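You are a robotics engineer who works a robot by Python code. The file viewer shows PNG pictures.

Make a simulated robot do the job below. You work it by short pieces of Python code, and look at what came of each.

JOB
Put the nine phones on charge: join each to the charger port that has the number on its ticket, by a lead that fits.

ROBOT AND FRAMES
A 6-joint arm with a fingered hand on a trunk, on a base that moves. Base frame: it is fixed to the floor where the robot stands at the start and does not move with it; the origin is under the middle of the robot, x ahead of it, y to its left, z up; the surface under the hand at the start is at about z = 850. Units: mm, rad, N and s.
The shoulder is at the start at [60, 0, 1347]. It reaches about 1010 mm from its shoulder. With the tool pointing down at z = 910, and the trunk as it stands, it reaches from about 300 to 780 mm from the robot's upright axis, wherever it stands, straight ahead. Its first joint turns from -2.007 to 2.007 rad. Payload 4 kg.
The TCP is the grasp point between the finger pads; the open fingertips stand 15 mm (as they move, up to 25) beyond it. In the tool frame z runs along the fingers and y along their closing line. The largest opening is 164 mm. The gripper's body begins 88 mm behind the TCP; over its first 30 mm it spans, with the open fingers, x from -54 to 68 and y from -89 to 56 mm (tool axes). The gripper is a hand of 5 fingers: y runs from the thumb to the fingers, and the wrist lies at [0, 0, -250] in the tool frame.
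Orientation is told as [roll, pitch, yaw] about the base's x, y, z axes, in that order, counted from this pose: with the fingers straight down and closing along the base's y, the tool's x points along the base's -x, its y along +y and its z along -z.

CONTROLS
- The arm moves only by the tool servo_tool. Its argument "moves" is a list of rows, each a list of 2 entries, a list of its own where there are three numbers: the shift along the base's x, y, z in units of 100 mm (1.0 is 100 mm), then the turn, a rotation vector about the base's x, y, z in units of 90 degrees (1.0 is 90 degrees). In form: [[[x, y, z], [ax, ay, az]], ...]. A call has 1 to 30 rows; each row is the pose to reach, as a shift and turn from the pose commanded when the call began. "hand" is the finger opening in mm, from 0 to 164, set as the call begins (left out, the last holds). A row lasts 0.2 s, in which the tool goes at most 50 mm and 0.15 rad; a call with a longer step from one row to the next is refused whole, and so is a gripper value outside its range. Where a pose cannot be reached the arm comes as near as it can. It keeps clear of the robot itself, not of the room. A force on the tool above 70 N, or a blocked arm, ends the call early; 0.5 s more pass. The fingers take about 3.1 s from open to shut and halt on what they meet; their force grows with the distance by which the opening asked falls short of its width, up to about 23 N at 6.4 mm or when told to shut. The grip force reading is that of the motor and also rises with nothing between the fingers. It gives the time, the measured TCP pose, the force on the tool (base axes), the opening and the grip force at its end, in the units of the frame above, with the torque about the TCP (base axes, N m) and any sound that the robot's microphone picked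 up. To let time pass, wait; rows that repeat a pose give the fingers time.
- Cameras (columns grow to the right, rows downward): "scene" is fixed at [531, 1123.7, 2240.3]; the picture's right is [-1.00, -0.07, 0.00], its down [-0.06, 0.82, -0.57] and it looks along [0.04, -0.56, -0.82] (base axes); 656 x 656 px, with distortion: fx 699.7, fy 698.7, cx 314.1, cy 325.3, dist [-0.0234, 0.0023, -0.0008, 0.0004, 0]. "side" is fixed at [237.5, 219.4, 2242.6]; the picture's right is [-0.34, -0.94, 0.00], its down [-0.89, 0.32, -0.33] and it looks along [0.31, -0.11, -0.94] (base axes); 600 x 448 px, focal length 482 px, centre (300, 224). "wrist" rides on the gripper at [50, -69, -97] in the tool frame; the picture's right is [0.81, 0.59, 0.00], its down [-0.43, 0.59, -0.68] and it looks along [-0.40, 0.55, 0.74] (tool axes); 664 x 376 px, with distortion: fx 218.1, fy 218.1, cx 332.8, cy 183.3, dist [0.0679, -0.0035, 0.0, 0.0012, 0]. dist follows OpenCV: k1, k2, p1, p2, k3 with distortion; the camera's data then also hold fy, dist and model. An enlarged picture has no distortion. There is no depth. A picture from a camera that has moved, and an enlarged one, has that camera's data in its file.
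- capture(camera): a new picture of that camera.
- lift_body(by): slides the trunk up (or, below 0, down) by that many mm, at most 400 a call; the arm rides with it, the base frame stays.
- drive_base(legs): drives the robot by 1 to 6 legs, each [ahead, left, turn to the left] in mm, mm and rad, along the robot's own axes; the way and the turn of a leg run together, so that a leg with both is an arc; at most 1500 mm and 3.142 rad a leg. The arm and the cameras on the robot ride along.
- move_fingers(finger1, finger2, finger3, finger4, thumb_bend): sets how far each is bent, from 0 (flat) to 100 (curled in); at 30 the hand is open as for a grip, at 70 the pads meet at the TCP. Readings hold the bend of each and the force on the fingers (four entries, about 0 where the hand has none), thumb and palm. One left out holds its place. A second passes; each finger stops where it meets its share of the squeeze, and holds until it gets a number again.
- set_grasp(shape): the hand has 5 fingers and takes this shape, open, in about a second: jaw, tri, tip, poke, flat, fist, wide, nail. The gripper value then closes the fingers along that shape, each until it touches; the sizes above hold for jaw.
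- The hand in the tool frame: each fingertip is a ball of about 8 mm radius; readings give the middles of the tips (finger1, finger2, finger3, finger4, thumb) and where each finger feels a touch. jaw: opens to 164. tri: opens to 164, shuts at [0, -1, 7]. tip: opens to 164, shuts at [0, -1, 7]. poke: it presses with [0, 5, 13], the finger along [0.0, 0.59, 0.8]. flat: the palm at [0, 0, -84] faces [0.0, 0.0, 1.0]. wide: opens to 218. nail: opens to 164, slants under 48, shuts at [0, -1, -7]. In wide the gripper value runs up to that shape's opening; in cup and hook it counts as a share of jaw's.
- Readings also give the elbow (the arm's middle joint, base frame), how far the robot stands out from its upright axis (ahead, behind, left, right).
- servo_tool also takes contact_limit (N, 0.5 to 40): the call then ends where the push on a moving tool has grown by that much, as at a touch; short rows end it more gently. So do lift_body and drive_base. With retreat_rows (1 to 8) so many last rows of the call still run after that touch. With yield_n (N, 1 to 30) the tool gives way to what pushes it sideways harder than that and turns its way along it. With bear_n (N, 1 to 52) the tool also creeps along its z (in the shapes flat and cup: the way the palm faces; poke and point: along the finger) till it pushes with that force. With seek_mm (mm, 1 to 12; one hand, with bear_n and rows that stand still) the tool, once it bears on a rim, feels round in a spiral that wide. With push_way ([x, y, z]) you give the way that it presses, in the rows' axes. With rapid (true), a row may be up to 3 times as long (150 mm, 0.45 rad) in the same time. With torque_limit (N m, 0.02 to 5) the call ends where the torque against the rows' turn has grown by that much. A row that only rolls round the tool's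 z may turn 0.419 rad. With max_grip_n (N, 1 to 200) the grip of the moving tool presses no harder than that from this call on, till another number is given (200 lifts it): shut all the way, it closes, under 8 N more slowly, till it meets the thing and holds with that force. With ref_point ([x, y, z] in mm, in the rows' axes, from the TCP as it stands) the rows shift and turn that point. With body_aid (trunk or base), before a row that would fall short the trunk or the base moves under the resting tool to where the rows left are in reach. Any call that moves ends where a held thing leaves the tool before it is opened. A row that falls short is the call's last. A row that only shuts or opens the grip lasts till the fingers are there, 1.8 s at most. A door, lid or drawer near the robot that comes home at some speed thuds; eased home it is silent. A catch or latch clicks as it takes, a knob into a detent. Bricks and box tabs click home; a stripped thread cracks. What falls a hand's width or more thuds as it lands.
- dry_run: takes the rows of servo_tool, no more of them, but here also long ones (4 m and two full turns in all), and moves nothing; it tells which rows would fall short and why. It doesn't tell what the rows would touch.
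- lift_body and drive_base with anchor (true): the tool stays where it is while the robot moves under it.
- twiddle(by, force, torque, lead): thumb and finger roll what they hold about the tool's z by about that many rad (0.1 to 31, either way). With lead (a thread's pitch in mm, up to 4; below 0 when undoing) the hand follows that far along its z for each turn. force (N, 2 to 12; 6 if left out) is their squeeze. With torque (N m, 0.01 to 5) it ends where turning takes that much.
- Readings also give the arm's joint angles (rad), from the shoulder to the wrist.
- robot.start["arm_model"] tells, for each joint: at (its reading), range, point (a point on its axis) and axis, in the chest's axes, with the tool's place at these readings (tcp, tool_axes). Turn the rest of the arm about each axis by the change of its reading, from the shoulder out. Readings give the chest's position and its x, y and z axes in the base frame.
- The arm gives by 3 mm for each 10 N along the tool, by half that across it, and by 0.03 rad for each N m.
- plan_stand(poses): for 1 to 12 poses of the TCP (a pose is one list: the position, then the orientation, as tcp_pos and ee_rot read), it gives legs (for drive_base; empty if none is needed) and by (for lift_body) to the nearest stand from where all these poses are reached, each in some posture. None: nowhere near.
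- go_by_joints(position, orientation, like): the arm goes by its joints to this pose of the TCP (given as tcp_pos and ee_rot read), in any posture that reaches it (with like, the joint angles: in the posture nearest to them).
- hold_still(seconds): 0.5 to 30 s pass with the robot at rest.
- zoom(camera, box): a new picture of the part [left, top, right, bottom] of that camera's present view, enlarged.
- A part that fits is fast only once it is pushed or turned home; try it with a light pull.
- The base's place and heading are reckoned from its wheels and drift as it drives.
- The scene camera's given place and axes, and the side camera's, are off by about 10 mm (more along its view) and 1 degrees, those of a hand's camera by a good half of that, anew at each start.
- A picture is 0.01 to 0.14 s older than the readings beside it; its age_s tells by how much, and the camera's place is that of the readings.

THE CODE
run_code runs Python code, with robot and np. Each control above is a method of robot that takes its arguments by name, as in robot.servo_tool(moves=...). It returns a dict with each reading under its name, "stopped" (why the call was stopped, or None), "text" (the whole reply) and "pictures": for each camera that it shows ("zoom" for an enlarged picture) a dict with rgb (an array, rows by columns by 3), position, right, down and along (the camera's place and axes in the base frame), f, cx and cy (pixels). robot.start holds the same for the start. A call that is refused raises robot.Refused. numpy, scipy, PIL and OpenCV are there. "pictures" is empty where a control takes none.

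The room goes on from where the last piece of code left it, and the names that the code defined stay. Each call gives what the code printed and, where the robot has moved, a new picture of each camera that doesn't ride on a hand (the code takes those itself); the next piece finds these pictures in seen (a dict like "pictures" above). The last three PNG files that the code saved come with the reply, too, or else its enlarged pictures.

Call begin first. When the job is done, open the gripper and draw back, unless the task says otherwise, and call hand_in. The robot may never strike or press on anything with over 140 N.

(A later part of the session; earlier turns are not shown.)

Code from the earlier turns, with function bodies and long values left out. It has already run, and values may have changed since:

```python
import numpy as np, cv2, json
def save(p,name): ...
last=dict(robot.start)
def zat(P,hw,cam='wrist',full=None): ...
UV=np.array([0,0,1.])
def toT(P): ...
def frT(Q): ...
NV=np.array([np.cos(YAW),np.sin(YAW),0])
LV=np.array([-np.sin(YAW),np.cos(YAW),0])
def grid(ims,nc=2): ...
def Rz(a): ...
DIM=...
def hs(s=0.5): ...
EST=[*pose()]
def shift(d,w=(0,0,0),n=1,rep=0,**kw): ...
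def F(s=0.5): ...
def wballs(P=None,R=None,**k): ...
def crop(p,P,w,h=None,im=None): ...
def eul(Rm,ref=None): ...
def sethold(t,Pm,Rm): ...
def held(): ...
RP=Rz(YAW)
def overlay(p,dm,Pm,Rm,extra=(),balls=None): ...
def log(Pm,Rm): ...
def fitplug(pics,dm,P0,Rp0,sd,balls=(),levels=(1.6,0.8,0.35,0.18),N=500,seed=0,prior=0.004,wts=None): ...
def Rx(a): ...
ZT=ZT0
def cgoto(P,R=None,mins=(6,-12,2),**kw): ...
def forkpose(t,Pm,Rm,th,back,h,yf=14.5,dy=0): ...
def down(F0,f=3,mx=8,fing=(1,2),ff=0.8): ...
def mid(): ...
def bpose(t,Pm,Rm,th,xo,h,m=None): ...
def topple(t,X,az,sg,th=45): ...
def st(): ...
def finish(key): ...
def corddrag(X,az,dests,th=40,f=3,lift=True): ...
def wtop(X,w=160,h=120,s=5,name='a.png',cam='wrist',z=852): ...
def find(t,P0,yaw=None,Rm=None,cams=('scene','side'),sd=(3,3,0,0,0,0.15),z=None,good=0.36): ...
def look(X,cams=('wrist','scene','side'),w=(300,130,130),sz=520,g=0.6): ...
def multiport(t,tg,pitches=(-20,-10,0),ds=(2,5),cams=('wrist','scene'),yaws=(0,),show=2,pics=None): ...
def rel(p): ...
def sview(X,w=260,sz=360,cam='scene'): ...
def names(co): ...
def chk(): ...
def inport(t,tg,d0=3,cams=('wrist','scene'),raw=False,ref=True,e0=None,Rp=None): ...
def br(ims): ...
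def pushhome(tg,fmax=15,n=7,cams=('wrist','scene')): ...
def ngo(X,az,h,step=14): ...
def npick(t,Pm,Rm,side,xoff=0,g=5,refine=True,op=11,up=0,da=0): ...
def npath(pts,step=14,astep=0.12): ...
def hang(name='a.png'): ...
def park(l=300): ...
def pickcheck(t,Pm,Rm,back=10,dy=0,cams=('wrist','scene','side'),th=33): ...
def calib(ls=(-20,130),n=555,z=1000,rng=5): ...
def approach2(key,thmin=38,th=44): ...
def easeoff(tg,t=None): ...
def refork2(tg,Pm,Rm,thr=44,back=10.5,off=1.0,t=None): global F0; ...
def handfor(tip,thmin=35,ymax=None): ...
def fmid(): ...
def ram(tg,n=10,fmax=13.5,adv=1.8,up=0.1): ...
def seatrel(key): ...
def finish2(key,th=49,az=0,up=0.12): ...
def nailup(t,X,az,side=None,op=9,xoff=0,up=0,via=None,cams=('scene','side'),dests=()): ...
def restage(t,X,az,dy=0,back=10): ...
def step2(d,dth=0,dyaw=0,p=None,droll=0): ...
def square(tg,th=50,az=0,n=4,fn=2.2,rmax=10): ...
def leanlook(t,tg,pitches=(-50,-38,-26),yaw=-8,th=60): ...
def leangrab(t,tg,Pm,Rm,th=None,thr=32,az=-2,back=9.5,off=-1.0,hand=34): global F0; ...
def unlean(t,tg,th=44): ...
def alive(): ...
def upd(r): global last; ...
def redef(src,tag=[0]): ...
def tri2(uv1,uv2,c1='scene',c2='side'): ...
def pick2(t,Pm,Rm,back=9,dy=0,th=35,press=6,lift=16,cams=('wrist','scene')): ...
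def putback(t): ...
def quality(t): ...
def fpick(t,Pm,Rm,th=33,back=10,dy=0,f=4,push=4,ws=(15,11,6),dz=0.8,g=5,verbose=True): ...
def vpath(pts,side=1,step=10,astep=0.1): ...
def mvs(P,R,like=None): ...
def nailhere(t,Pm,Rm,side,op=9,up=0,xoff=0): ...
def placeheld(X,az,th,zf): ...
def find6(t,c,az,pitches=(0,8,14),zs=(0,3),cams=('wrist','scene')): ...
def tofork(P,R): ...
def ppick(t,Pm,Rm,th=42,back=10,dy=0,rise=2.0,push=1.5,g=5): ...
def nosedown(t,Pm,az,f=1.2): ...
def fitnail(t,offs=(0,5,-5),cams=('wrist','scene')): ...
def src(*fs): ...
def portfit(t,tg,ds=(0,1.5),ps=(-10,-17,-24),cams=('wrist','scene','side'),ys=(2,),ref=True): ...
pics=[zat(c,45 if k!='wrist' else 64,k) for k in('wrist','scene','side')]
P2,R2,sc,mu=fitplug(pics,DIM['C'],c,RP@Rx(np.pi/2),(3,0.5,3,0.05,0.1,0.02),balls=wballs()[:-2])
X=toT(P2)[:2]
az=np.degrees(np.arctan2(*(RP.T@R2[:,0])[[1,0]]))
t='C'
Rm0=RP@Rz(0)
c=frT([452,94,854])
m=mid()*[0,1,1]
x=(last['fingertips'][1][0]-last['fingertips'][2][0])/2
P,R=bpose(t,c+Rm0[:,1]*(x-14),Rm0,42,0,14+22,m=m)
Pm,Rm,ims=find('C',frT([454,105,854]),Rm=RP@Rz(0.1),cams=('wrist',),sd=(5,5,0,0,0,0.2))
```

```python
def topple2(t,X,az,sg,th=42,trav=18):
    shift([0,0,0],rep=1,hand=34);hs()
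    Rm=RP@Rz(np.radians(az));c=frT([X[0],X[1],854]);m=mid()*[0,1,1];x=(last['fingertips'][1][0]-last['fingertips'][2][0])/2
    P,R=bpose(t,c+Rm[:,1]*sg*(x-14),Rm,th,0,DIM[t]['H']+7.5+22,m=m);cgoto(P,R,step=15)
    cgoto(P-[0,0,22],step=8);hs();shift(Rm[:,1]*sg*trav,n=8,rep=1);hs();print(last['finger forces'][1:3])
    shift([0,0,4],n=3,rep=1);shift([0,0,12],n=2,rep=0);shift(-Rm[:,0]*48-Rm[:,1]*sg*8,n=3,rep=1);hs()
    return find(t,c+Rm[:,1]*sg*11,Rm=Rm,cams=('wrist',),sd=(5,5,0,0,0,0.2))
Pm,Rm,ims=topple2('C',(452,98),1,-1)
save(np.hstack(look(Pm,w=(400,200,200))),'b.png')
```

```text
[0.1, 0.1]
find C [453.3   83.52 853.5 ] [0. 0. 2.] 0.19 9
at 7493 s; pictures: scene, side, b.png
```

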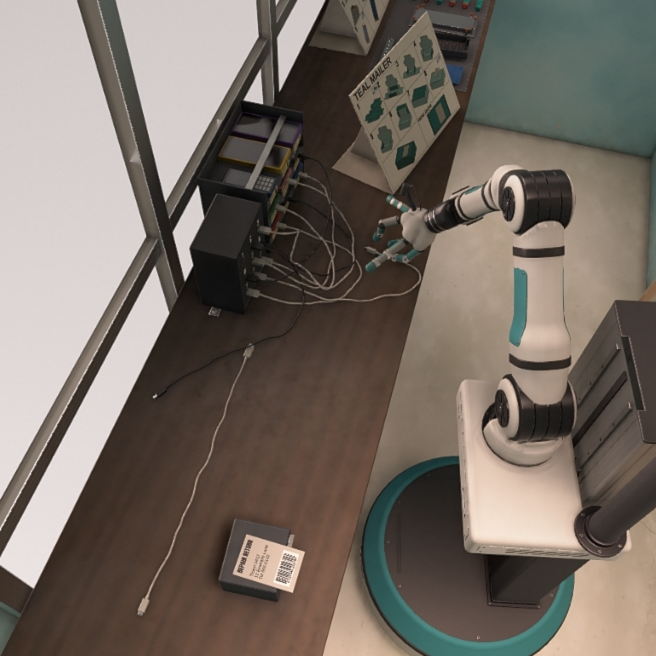

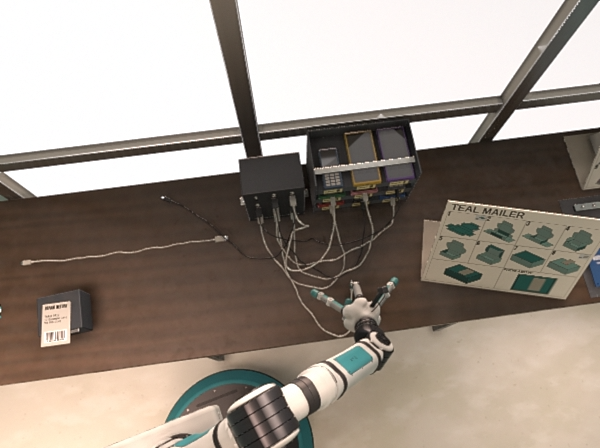

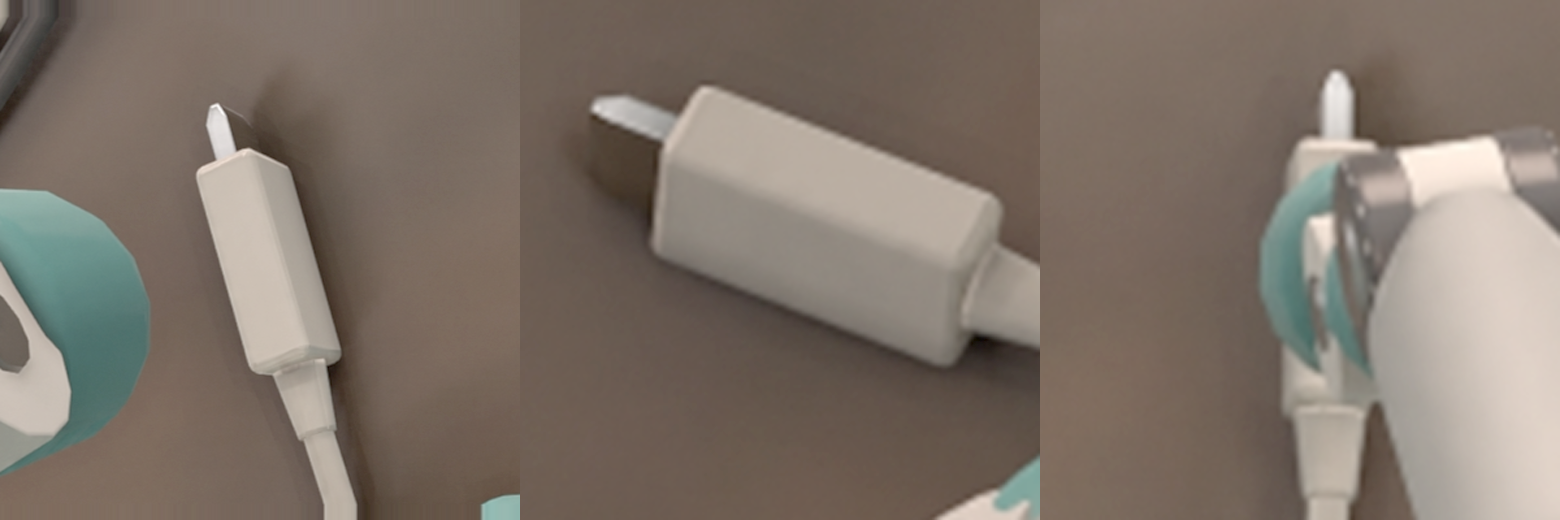

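```python
import time
def flatten(t,X,az,sg,th=42,trav=19,dw=0):
    shift([0,0,0],rep=1,hand=34);hs()
    Rm=RP@Rz(np.radians(az));c=frT([X[0],X[1],854]);m=mid()*[0,1,1];x=(last['fingertips'][1][0]-last['fingertips'][2][0])/2
    P,R=bpose(t,c+Rm[:,1]*sg*(x-15),Rm,th,0,DIM[t]['H']+7+22,m=m);cgoto(P,R,step=15)
    cgoto(P-[0,0,22],step=8);hs();shift(Rm[:,1]*sg*trav,n=8,rep=1);hs();print(last['finger forces'][1:3])
flatten('C',(453,85),-5,1,trav=20)
t0=time.time();hs(30);print(time.time()-t0,last['finger forces'][1:3])
save(np.hstack(look(frT([453,96,854]),w=(400,200,200))),'b.png')
```

```text
[0.4, 0.1]
13.37879228591919 [0.0, 0.1]
at 7530 s; pictures: scene, side, b.png
```

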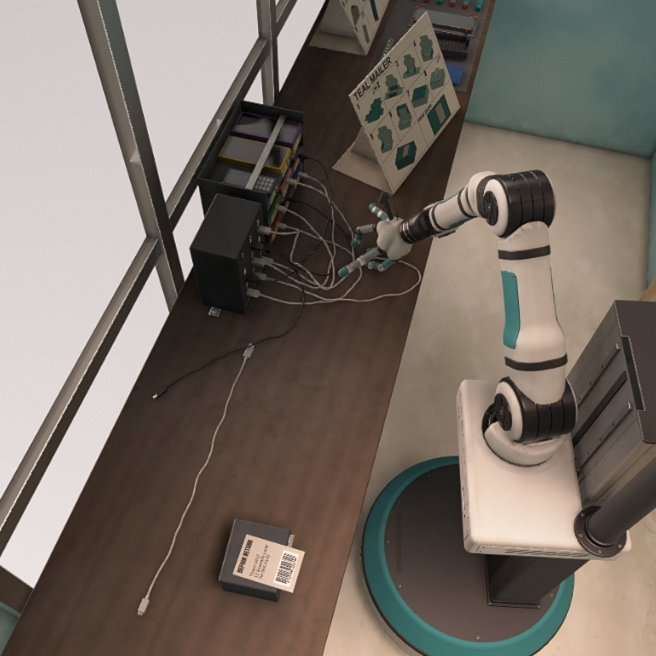

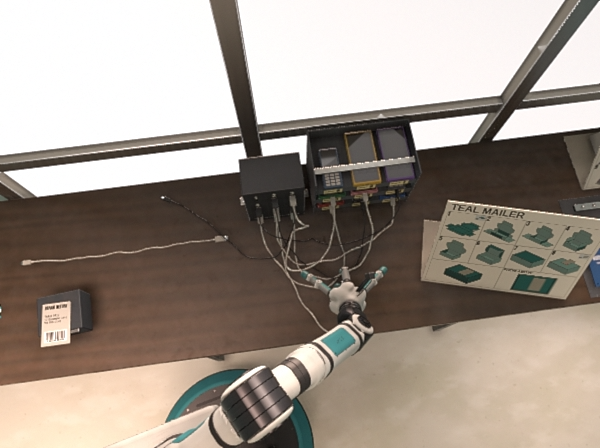

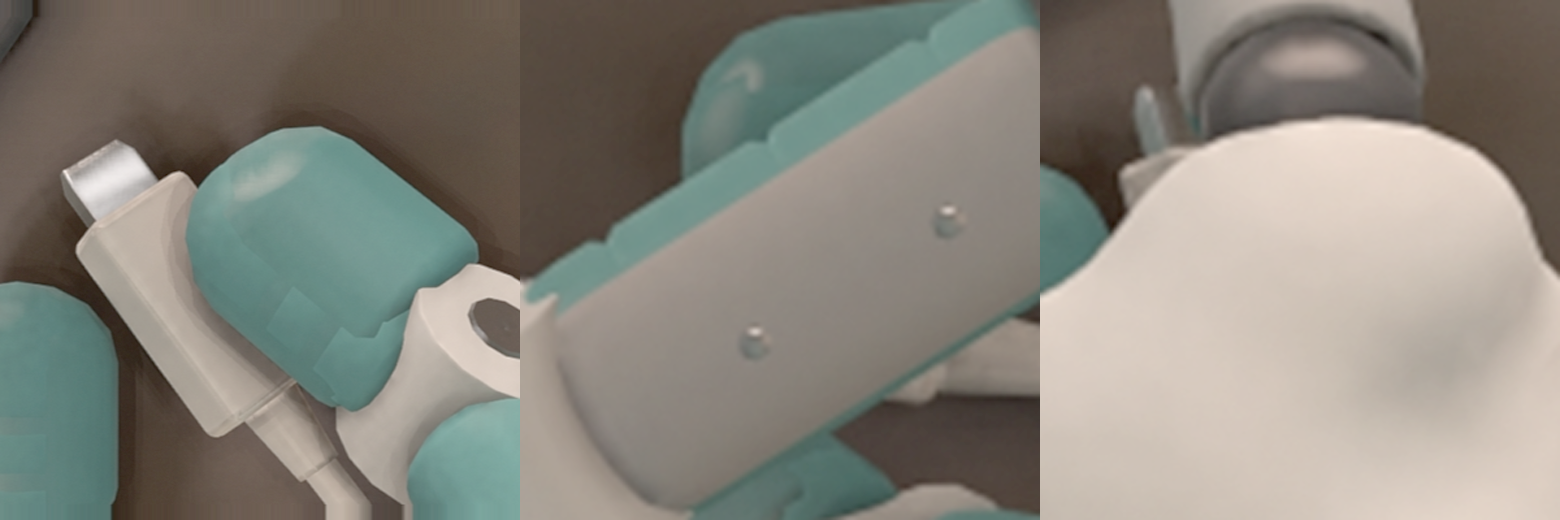

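```python
shift(LV*4+UV*1.5,n=2,rep=1);shift(LV*5-UV*0.5,n=3,rep=1);shift(-UV*1.5,n=2,rep=1);hs();print(last['finger forces'][1:3])
ims=look(frT([453,103,854]),w=(400,200,200),sz=400)
hs(30);print(last['finger forces'][1:3])
ims+=look(frT([453,103,854]),w=(400,200,200),sz=400)
save(grid(ims,3),'b.png')
```

```text
[1.1, 0.0]
[0.0, 0.1]
at 7563 s; pictures: scene, side, b.png
```

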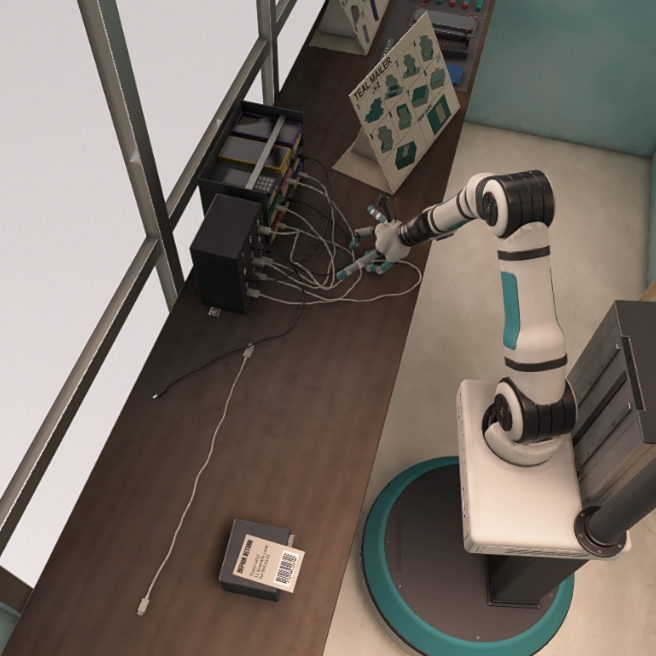

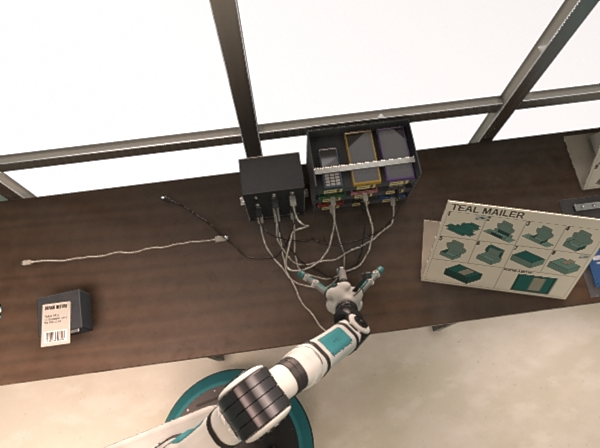

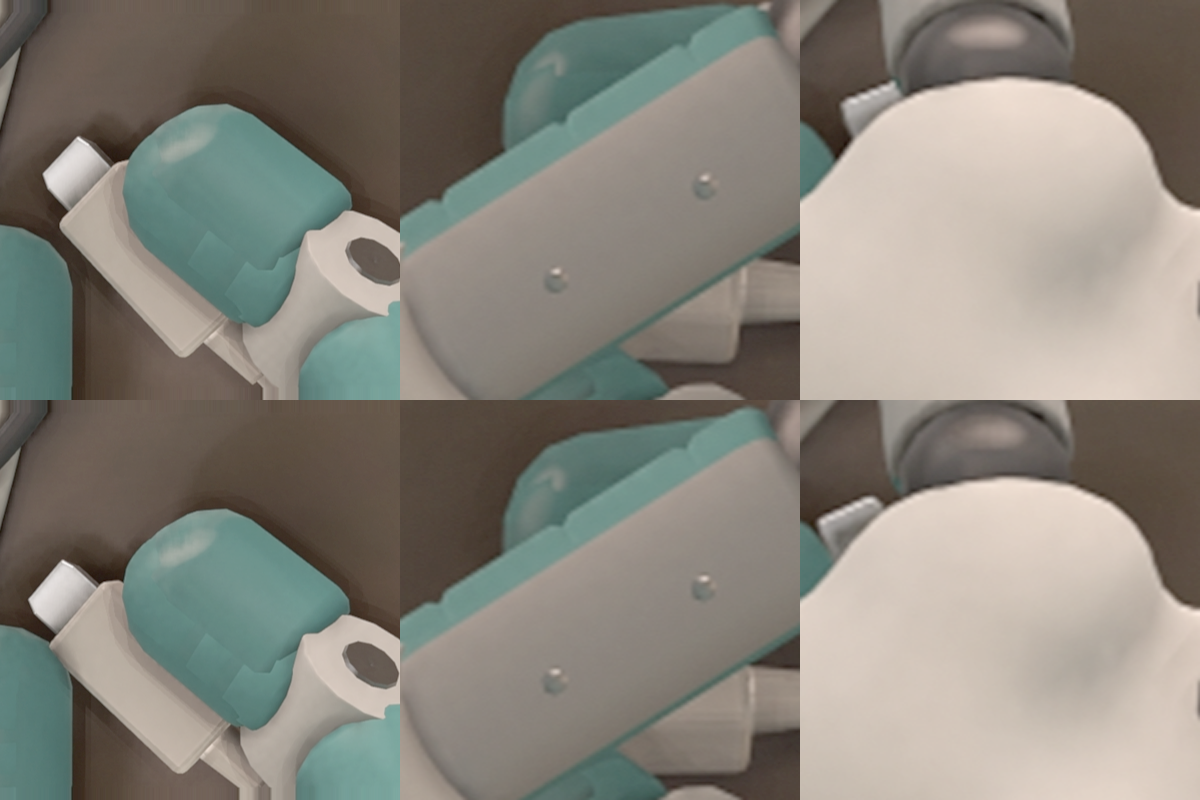

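```python
shift([0,0,4],n=3,rep=1);shift([0,0,12],n=2,rep=0);shift(-NV*48-LV*18,n=3,rep=1);hs()
Pm,Rm,ims=find('C',frT([451,108,854]),Rm=RP@Rz(0.3),cams=('wrist',),sd=(5,5,0,0,0,0.2))
save(np.hstack(look(Pm,w=(400,200,200))),'b.png');wtop((410,105),150,170,5,name='a.png');
```

```text
find C [452.85 104.02 853.5 ] [0.  0.  4.7] 0.37 2
at 7567 s; pictures: scene, side, b.png, a.png
```

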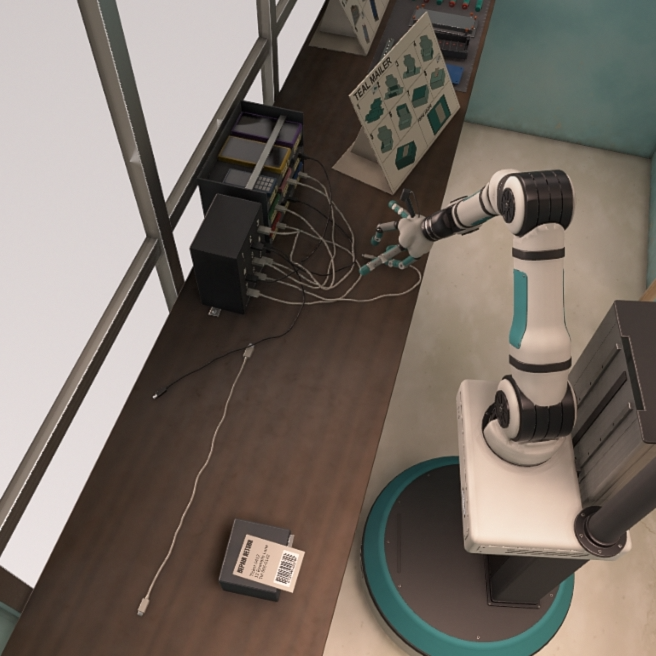

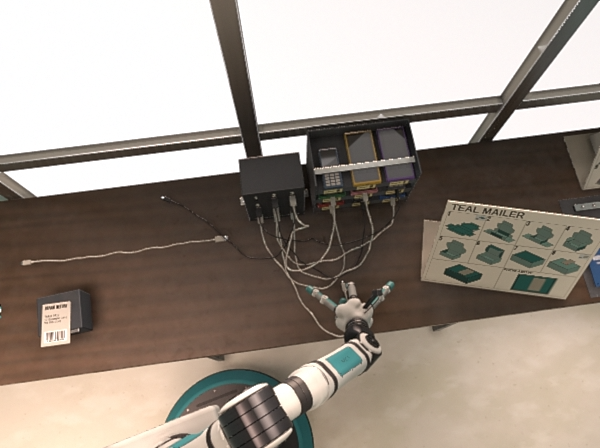

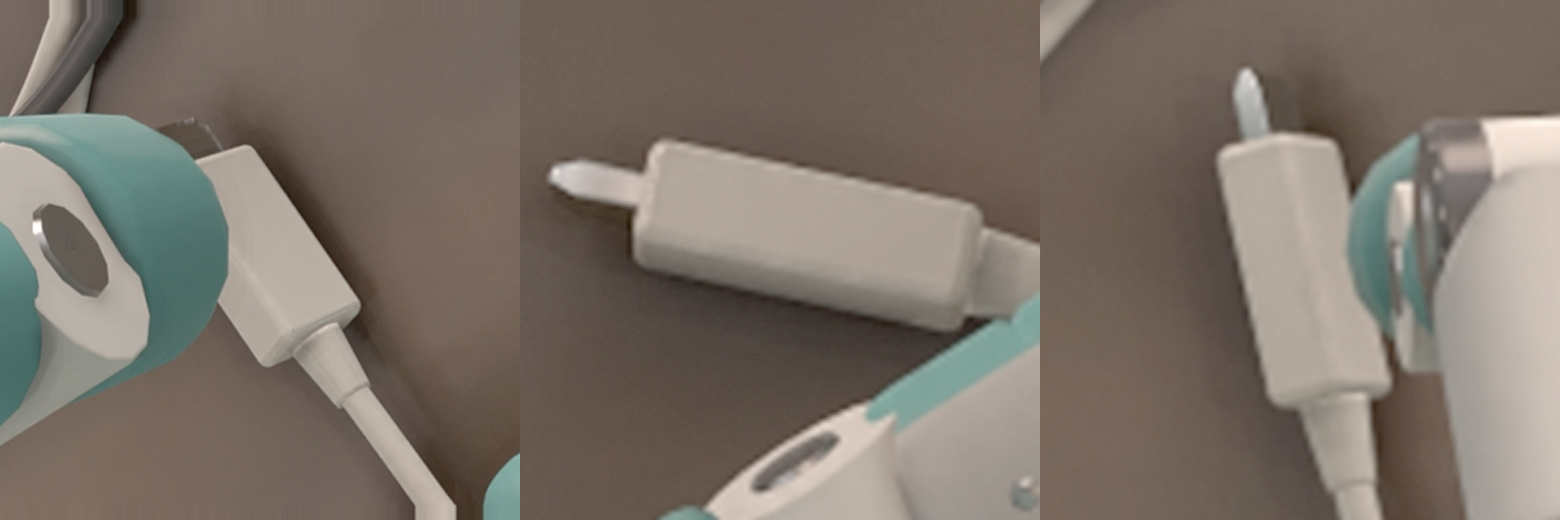

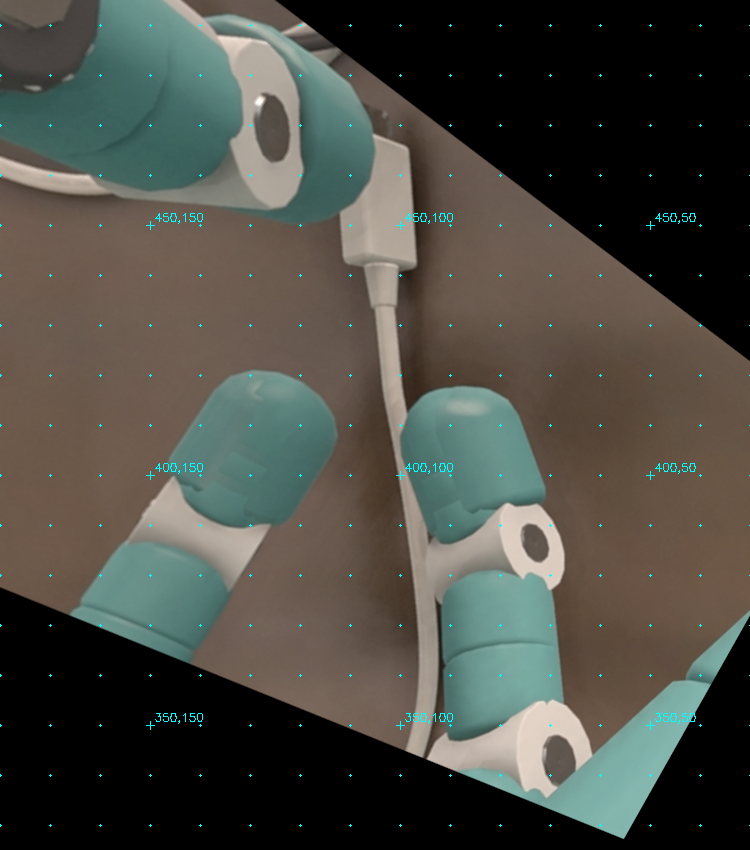

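```python
def rollcord(X,az,sg,trav=9,th=36,f=2.0,fi=None):
    Rm=RP@Rz(np.radians(az));fi=(1 if sg>0 else 2) if fi is None else fi;m=np.array(last['fingertips'][fi],float)
    c=frT([X[0],X[1],854])-Rm[:,1]*sg*trav/4
    P,R=bpose('C',c,Rm,th,0,26,m=m);cgoto(P,R,step=12);cgoto(P-[0,0,12.5],step=6);hs()
    for k in range(8):
        if last['finger forces'][fi]>f: break
        shift([0,0,-0.6],rep=1,g=0.1)
    print('z',(EST[0]+EST[1]@m)[2]-ZT,last['finger forces'][:5])
    for k in range(3):
        shift(Rm[:,1]*sg*trav/3,n=2,rep=1,g=0.1);print(last['finger forces'][1:3])
    hs();ims=look(frT([452,104,854]),w=(400,200,200),sz=400)
    shift([0,0,15],n=3,rep=1);hs();return ims
ims=rollcord((388,96),3,+1,trav=10)
ims+=look(frT([452,106,854]),w=(400,200,200),sz=400)
save(grid(ims,3),'b.png')
```

```text
z 8.765097760395406 [0.0, 0.0, 0.0, 0.1, 0.1]
[0.0, 0.1]
[0.0, 0.1]
[0.0, 0.1]
at 7579 s; pictures: scene, side, b.png
```

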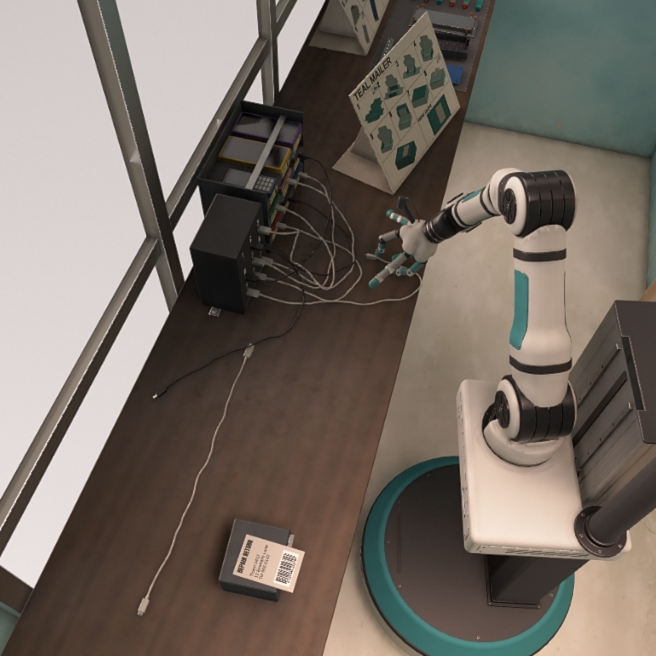

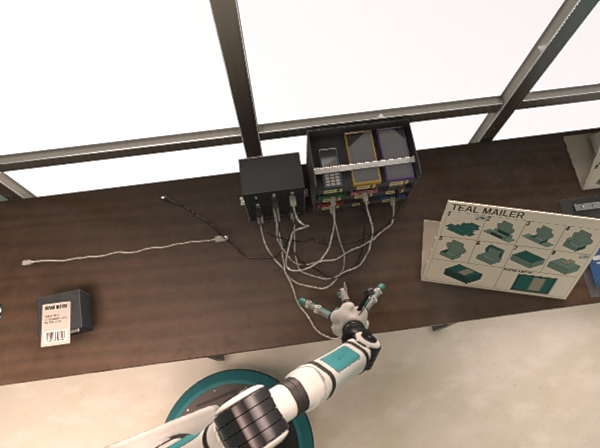

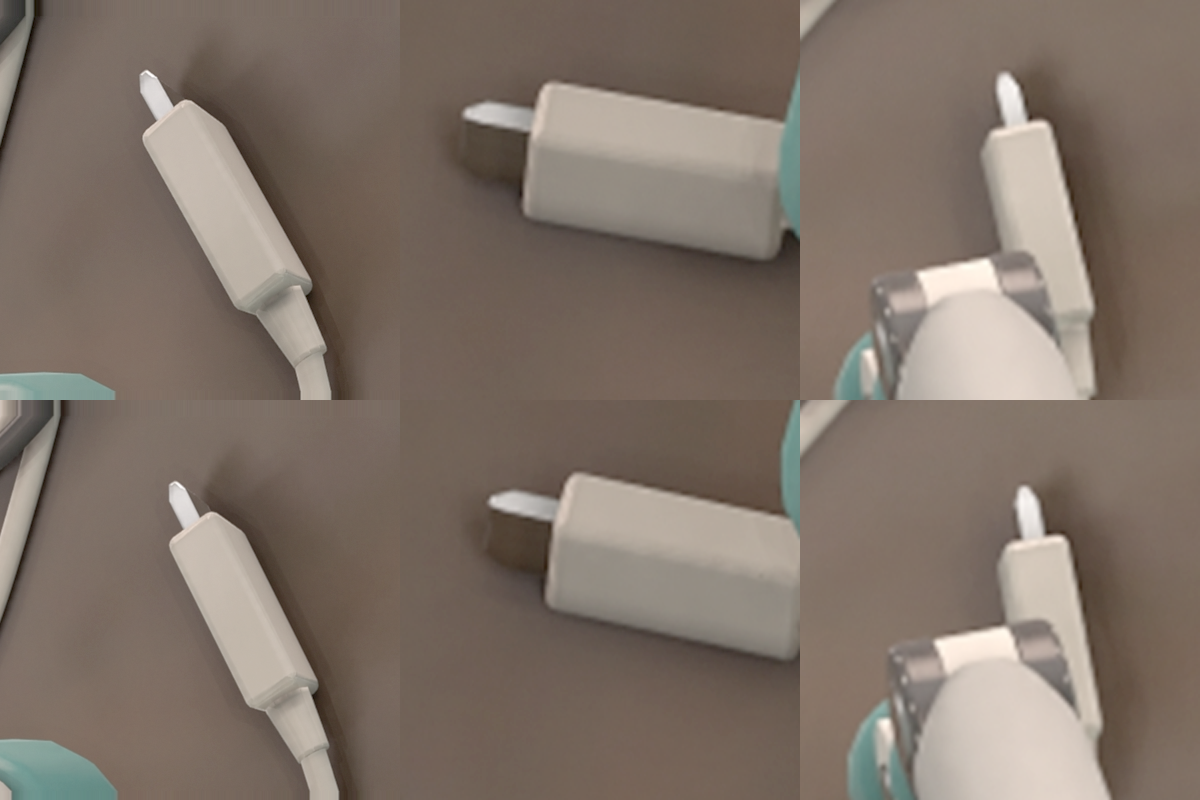

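```python
print(toT(EST[0]+EST[1]@np.array(last['fingertips'][1])).round(1),toT(EST[0]+EST[1]@np.array(last['fingertips'][2])).round(1))
wtop((400,105),150,170,5,name='a.png');
save(np.hstack(look(frT([380,105,854]),w=(600,400,400))),'b.png')
```

```text
[386.6 103.5 874.5] [385.1 134.3 874.5]
at 7579 s; pictures: a.png, b.png
```

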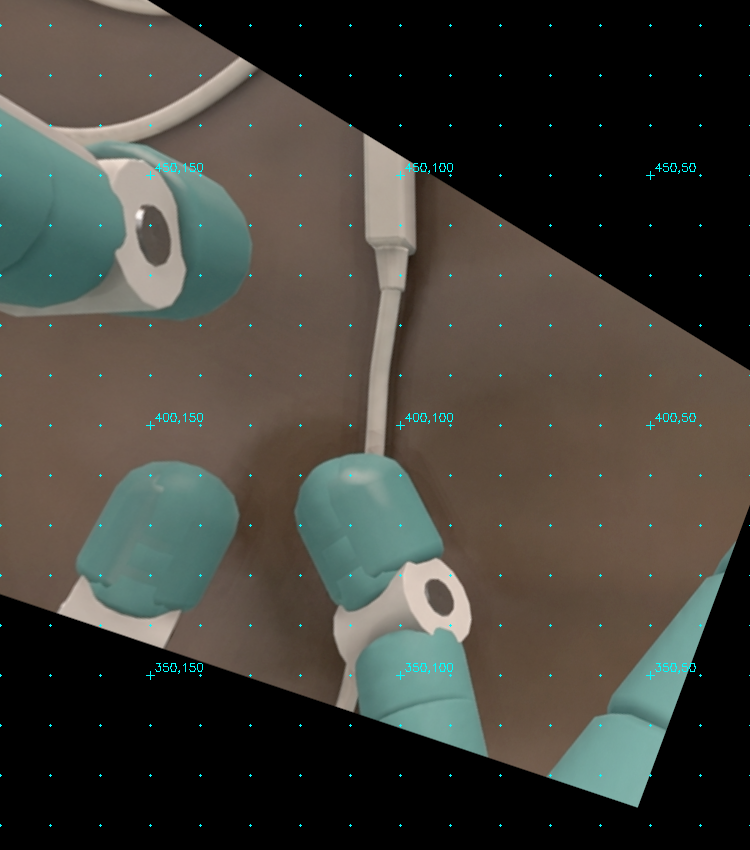

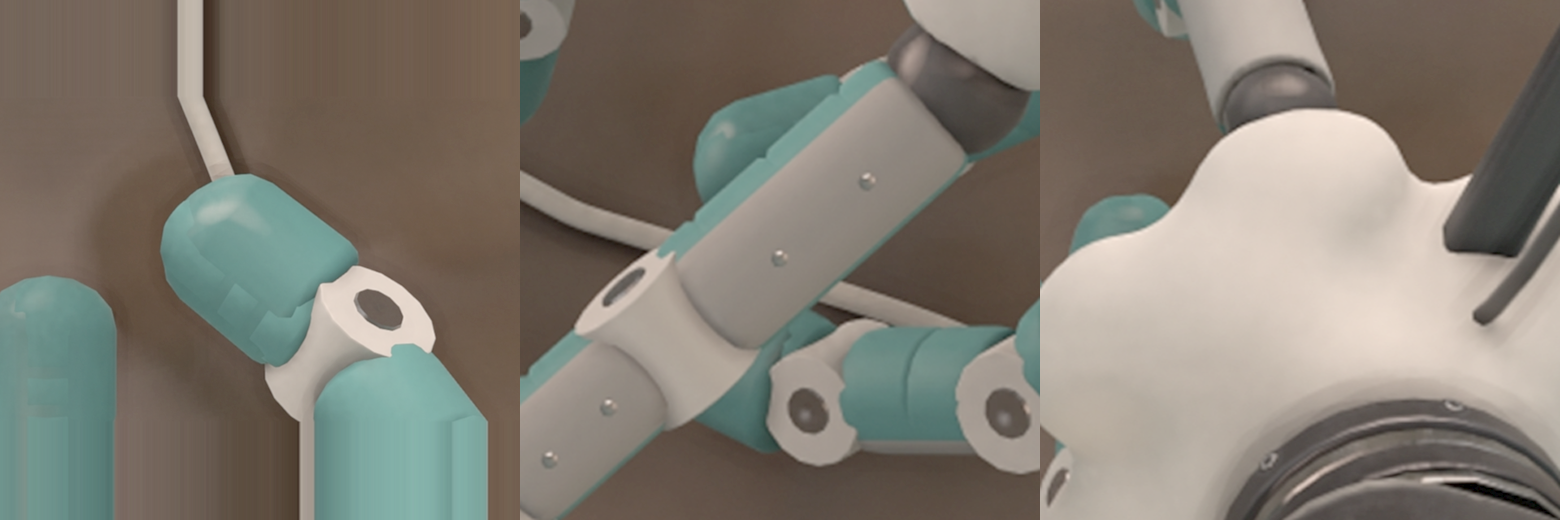

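```python
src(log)
shift([0,0,6],rep=0,hand=19,max_grip_n=5)
def findroll(t,c,az,rolls=(70,90,110),cams=('wrist','scene'),z0=0):
    pics=[zat(c,45 if k!='wrist' else 64,k) for k in cams];bl=wballs()[:-2];res=[];D=DIM[t]
    for ro in rolls:
        a=np.radians(ro);cc=np.array(c,float);cc[2]=ZT+z0+(D['W']*abs(np.sin(a))+D['H']*abs(np.cos(a)))/2
        P2,R2,sc,mu=fitplug(pics,D,cc,RP@Rz(np.radians(az))@Rx(a),(2.5,1.5,1.5,0.15,0.08,0.08),balls=bl,levels=(1.0,0.5,0.25),N=260,prior=0.002);res.append((sc,P2,R2))
    res.sort(key=lambda r:-r[0]);sc,P2,R2=res[0]
    print('findroll',toT(P2).round(1),eul(R2).round(1),[round(r[0],2) for r in res])
    return P2,R2,[cv2.resize(crop(p,P2,w,im=overlay(p,D,P2,R2)),(400,400)) for p,w in zip(pics,[200 if k!='wrist' else 370 for k in cams])]
Rm=RP@Rz(np.radians(2));Pm=frT([448,100,857])
P,R=forkpose('C',Pm,Rm,41,12,26);cgoto(P,R,step=10);hs()
P2,R2,ims=findroll('C',Pm,2);save(np.hstack(ims),'a.png')
```

```text
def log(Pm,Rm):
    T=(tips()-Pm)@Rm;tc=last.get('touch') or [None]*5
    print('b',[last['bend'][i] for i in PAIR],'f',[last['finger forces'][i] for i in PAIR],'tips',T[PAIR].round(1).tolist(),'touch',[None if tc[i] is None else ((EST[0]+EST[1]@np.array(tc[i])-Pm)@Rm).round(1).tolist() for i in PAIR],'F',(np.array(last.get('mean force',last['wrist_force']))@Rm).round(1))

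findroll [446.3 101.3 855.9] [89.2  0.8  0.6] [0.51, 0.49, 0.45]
at 7582 s; pictures: scene, side, a.png
```

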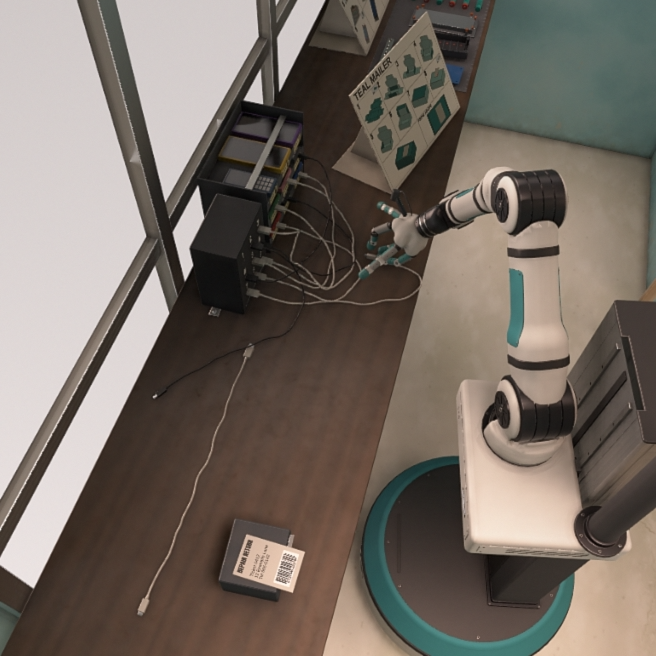

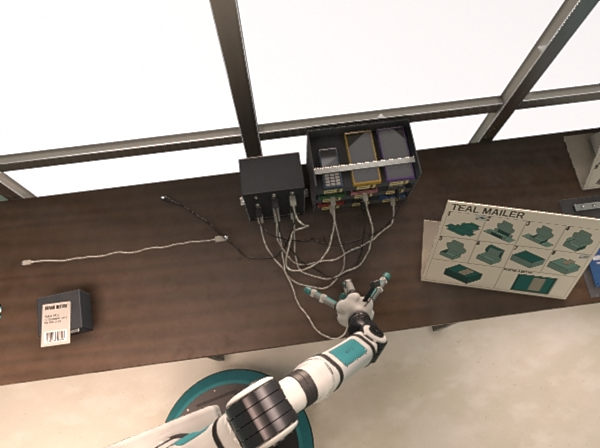

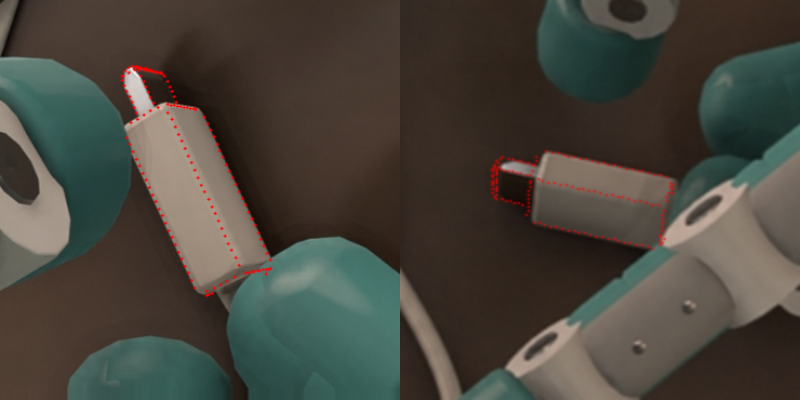

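```python
Pm=P2.copy();Rm=RP@Rz(np.radians(0.6))
P,R=forkpose('C',Pm,Rm,41,10,11);cgoto(P,R,step=8,g=0.2);F0=F()
down(F0,f=1.5,mx=10,ff=0.5);log(Pm,Rm)
shift(Rm[:,0]*2+[0,0,0.7],n=2,rep=1,g=0.1);hs()
for w in (15,12):
    shift([0,0,-0.8],rep=1,hand=w,g=0.1,max_grip_n=5);hs();log(Pm,Rm);print(last['finger forces'],last['grip_width'],last['finger_force'])
save(np.hstack(look(Pm,w=(400,200,200))),'b.png')
```

```text
b [66.0, 66.0, 65.0] f [0.8, 0.4, 0.1] tips [[-22.6, -10.0, 3.1], [-22.7, 9.5, 3.2], [1.7, 0.1, 24.0]] touch [[-24.9, -8.6, -5.7], [-23.8, 9.9, -6.2], None] F [-0.1 -0.2  1.7]
b [66.0, 66.0, 66.0] f [0.2, 0.3, 0.1] tips [[-18.1, -8.2, 3.1], [-18.3, 8.8, 2.5], [1.4, -0.5, 21.8]] touch [None, None, None] F [ 0.2 -0.3 -0.2]
[0.0, 0.2, 0.3, 0.0, 0.1, 0.1] 14.8 0.0
b [67.0, 67.0, 67.0] f [1.3, 0.9, 0.0] tips [[-18.3, -7.9, 2.6], [-18.5, 8.2, 2.3], [1.5, -0.5, 19.5]] touch [[-18.1, -6.0, -3.3], [-18.4, 4.9, -3.1], None] F [ 0.3 -0.5  1.7]
[0.0, 1.3, 0.9, 0.0, 0.0, 0.0] 11.3 0.1
at 7592 s; pictures: scene, side, b.png
```

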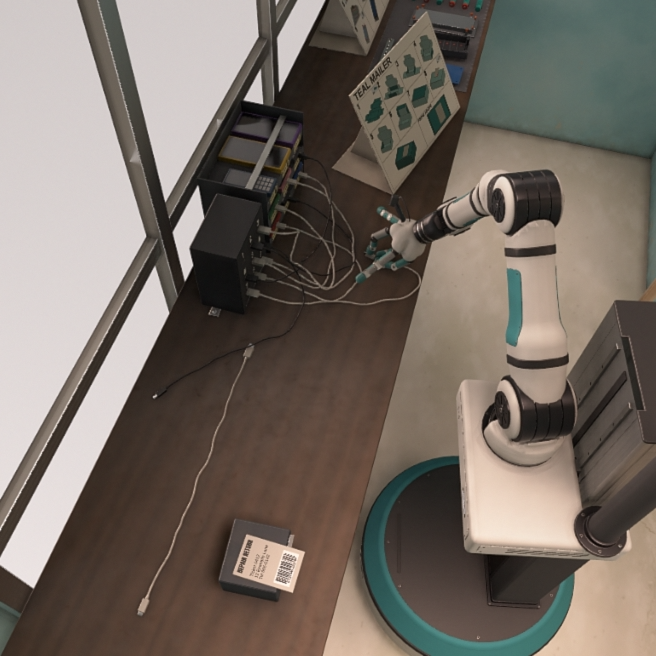

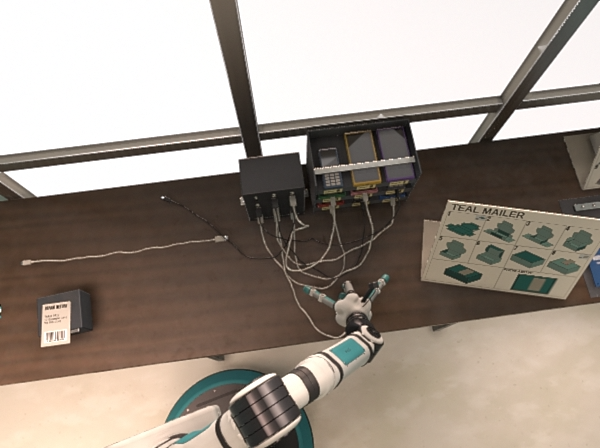

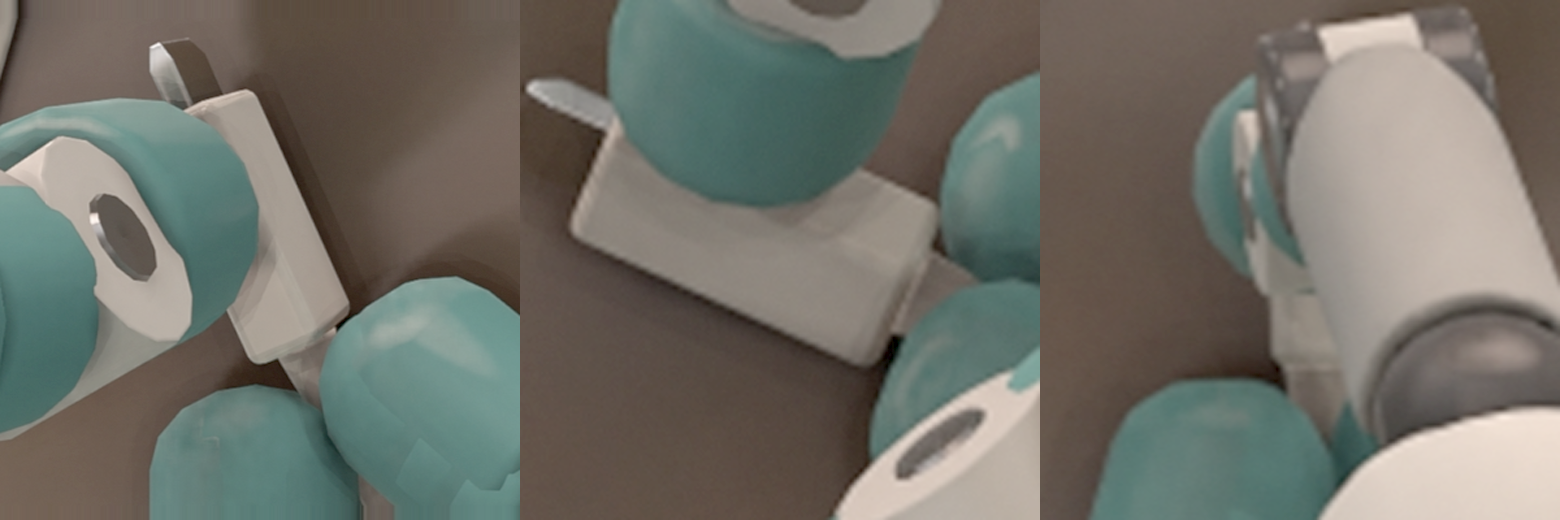

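```python
shift([0,0,-0.6],rep=1,hand=8.8,g=0.1,max_grip_n=5);hs();log(Pm,Rm);print(last['finger forces'],last['grip_width'],last['finger_force'])
sethold('C',Pm+Rm[:,0]*3,Rm@Rx(np.pi/2))
shift([0,0,9],n=3,rep=1);hs();st()
Pq,Rq=held();pics=[zat(Pq,45 if k!='wrist' else 64,k) for k in('wrist','scene')]
P2,R2,sc,mu=fitplug(pics,DIM['C'],Pq,Rq,(2,1.5,1.5,0.2,0.1,0.1),balls=wballs()[:-2],levels=(1.0,0.5,0.25),N=300,prior=0.002);print(toT(P2).round(1),eul(R2).round(1),sc);sethold('C',P2,R2)
fm=EST[0]+EST[1]@fmid();Rf=RP@Rz(np.radians(eul(R2)[2]));print('fingers rel rear',((fm-(P2-R2[:,0]*12))@Rf).round(1))
save(np.hstack([cv2.resize(crop(p,P2,w,im=overlay(p,DIM['C'],P2,R2)),(400,400)) for p,w in zip(pics,[370,200])]),'a.png')
wtop((450,140),130,90,6,name='b.png');
```

```text
b [67.0, 68.0, 68.0] f [1.1, 0.8, 0.0] tips [[-16.1, -8.1, 3.4], [-16.5, 7.9, 3.5], [-0.9, 0.2, 18.8]] touch [[-15.3, -2.1, 1.0], [-14.6, 1.6, 0.5], None] F [-0.3  0.1 -0.1]
[0.1, 1.1, 0.8, 0.0, 0.0, 0.0] 8.6 0.0
    [0.0, 68.0, 67.0, 0.0, 68.0] [[8.3, 9.5, 7.0], [-7.8, 9.7, 7.0]] [-0.5, -11.9, 5.8] [1.1, 1.1] 0.1 8.9
[450.8 100.6 862.3] [91.1 -2.5 -3.5] 0.48607411651774196
fingers rel rear [-8.7 -0.9  6.4]
at 7595 s; pictures: scene, side, a.png, b.png
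```

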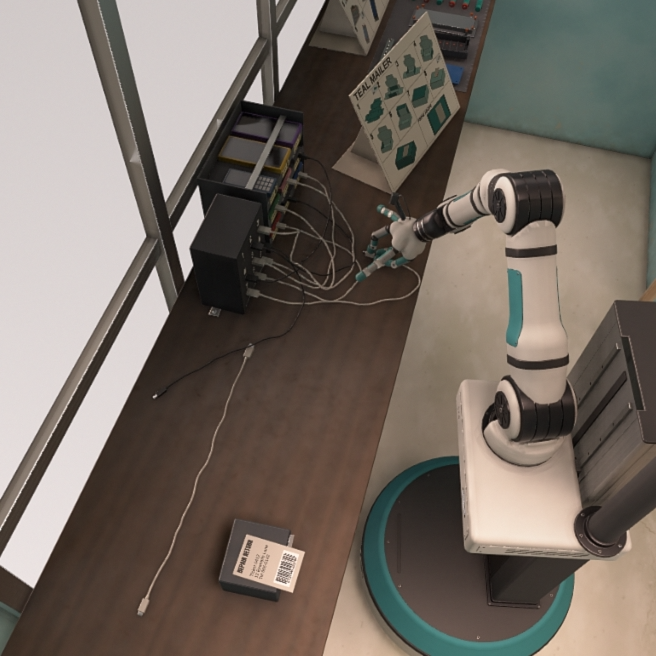

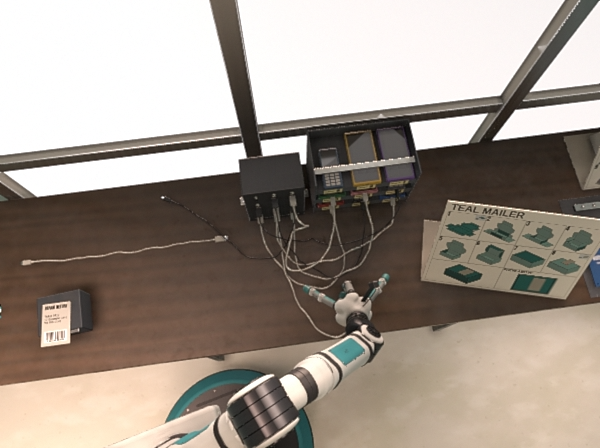

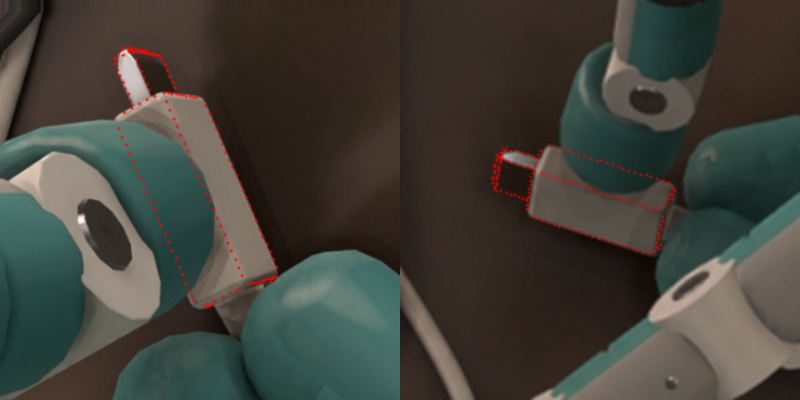

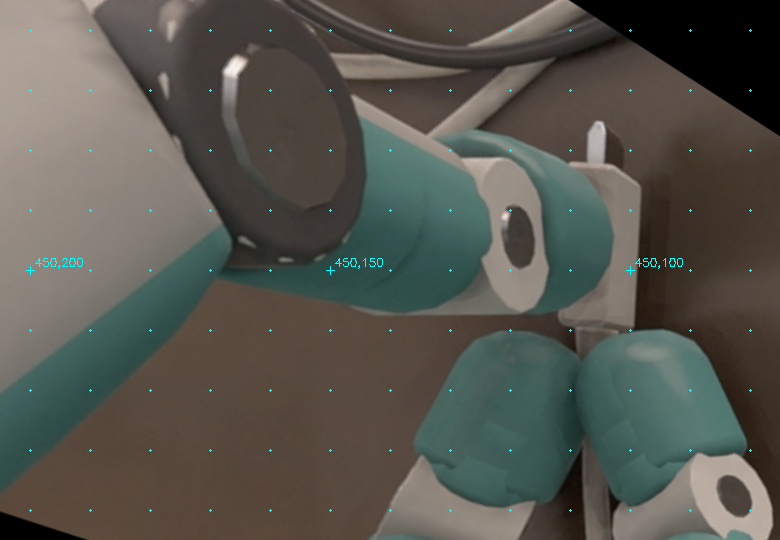

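```python
shift(frT([4,40,1])-frT([0,0,0]),n=6,rep=0,g=0.1);shift(frT([11.5,17,0])-frT([0,0,0]),n=4,rep=1,g=0.1);hs();st()
shift([0,0,-4],n=2,rep=1,g=0.1);hs();st()
Pq,Rq=held();pics=[zat(Pq,45 if k!='wrist' else 64,k) for k in('wrist','scene')]
P2,R2,sc,mu=fitplug(pics,DIM['C'],Pq,Rq,(2,1.5,1.5,0.25,0.1,0.1),balls=wballs()[:-2],levels=(1.0,0.5,0.25),N=300,prior=0.002);print(toT(P2).round(1),eul(R2).round(1),sc);sethold('C',P2,R2)
fm=EST[0]+EST[1]@fmid();Rf=RP@Rz(np.radians(eul(R2)[2]));print('fingers rel rear',((fm-(P2-R2[:,0]*12))@Rf).round(1),toT(fm).round(1))
save(np.hstack(look(P2,w=(400,200,200))),'a.png')
wtop((455,160),90,70,9,name='b.png');
```

```text
[0.0, 68.0, 68.0, 0.0, 68.0] [[7.0, 10.2, 6.1], [-6.7, 9.6, 7.4]] [-0.5, -11.9, 5.8] [0.5, 0.5] 0.1 8.3
    [0.0, 68.0, 68.0, 0.0, 68.0] [[7.0, 10.2, 6.1], [-8.1, 10.1, 6.9]] [-0.5, -11.9, 5.8] [0.0, 0.1] 0.1 8.1
[466.7 162.3 860.1] [93.1 -3.   9.4] 0.3537874240486867
fingers rel rear [-10.3  -0.1   5.8] [444.7 158.6 865.2]
at 7601 s; pictures: scene, side, a.png, b.png
```

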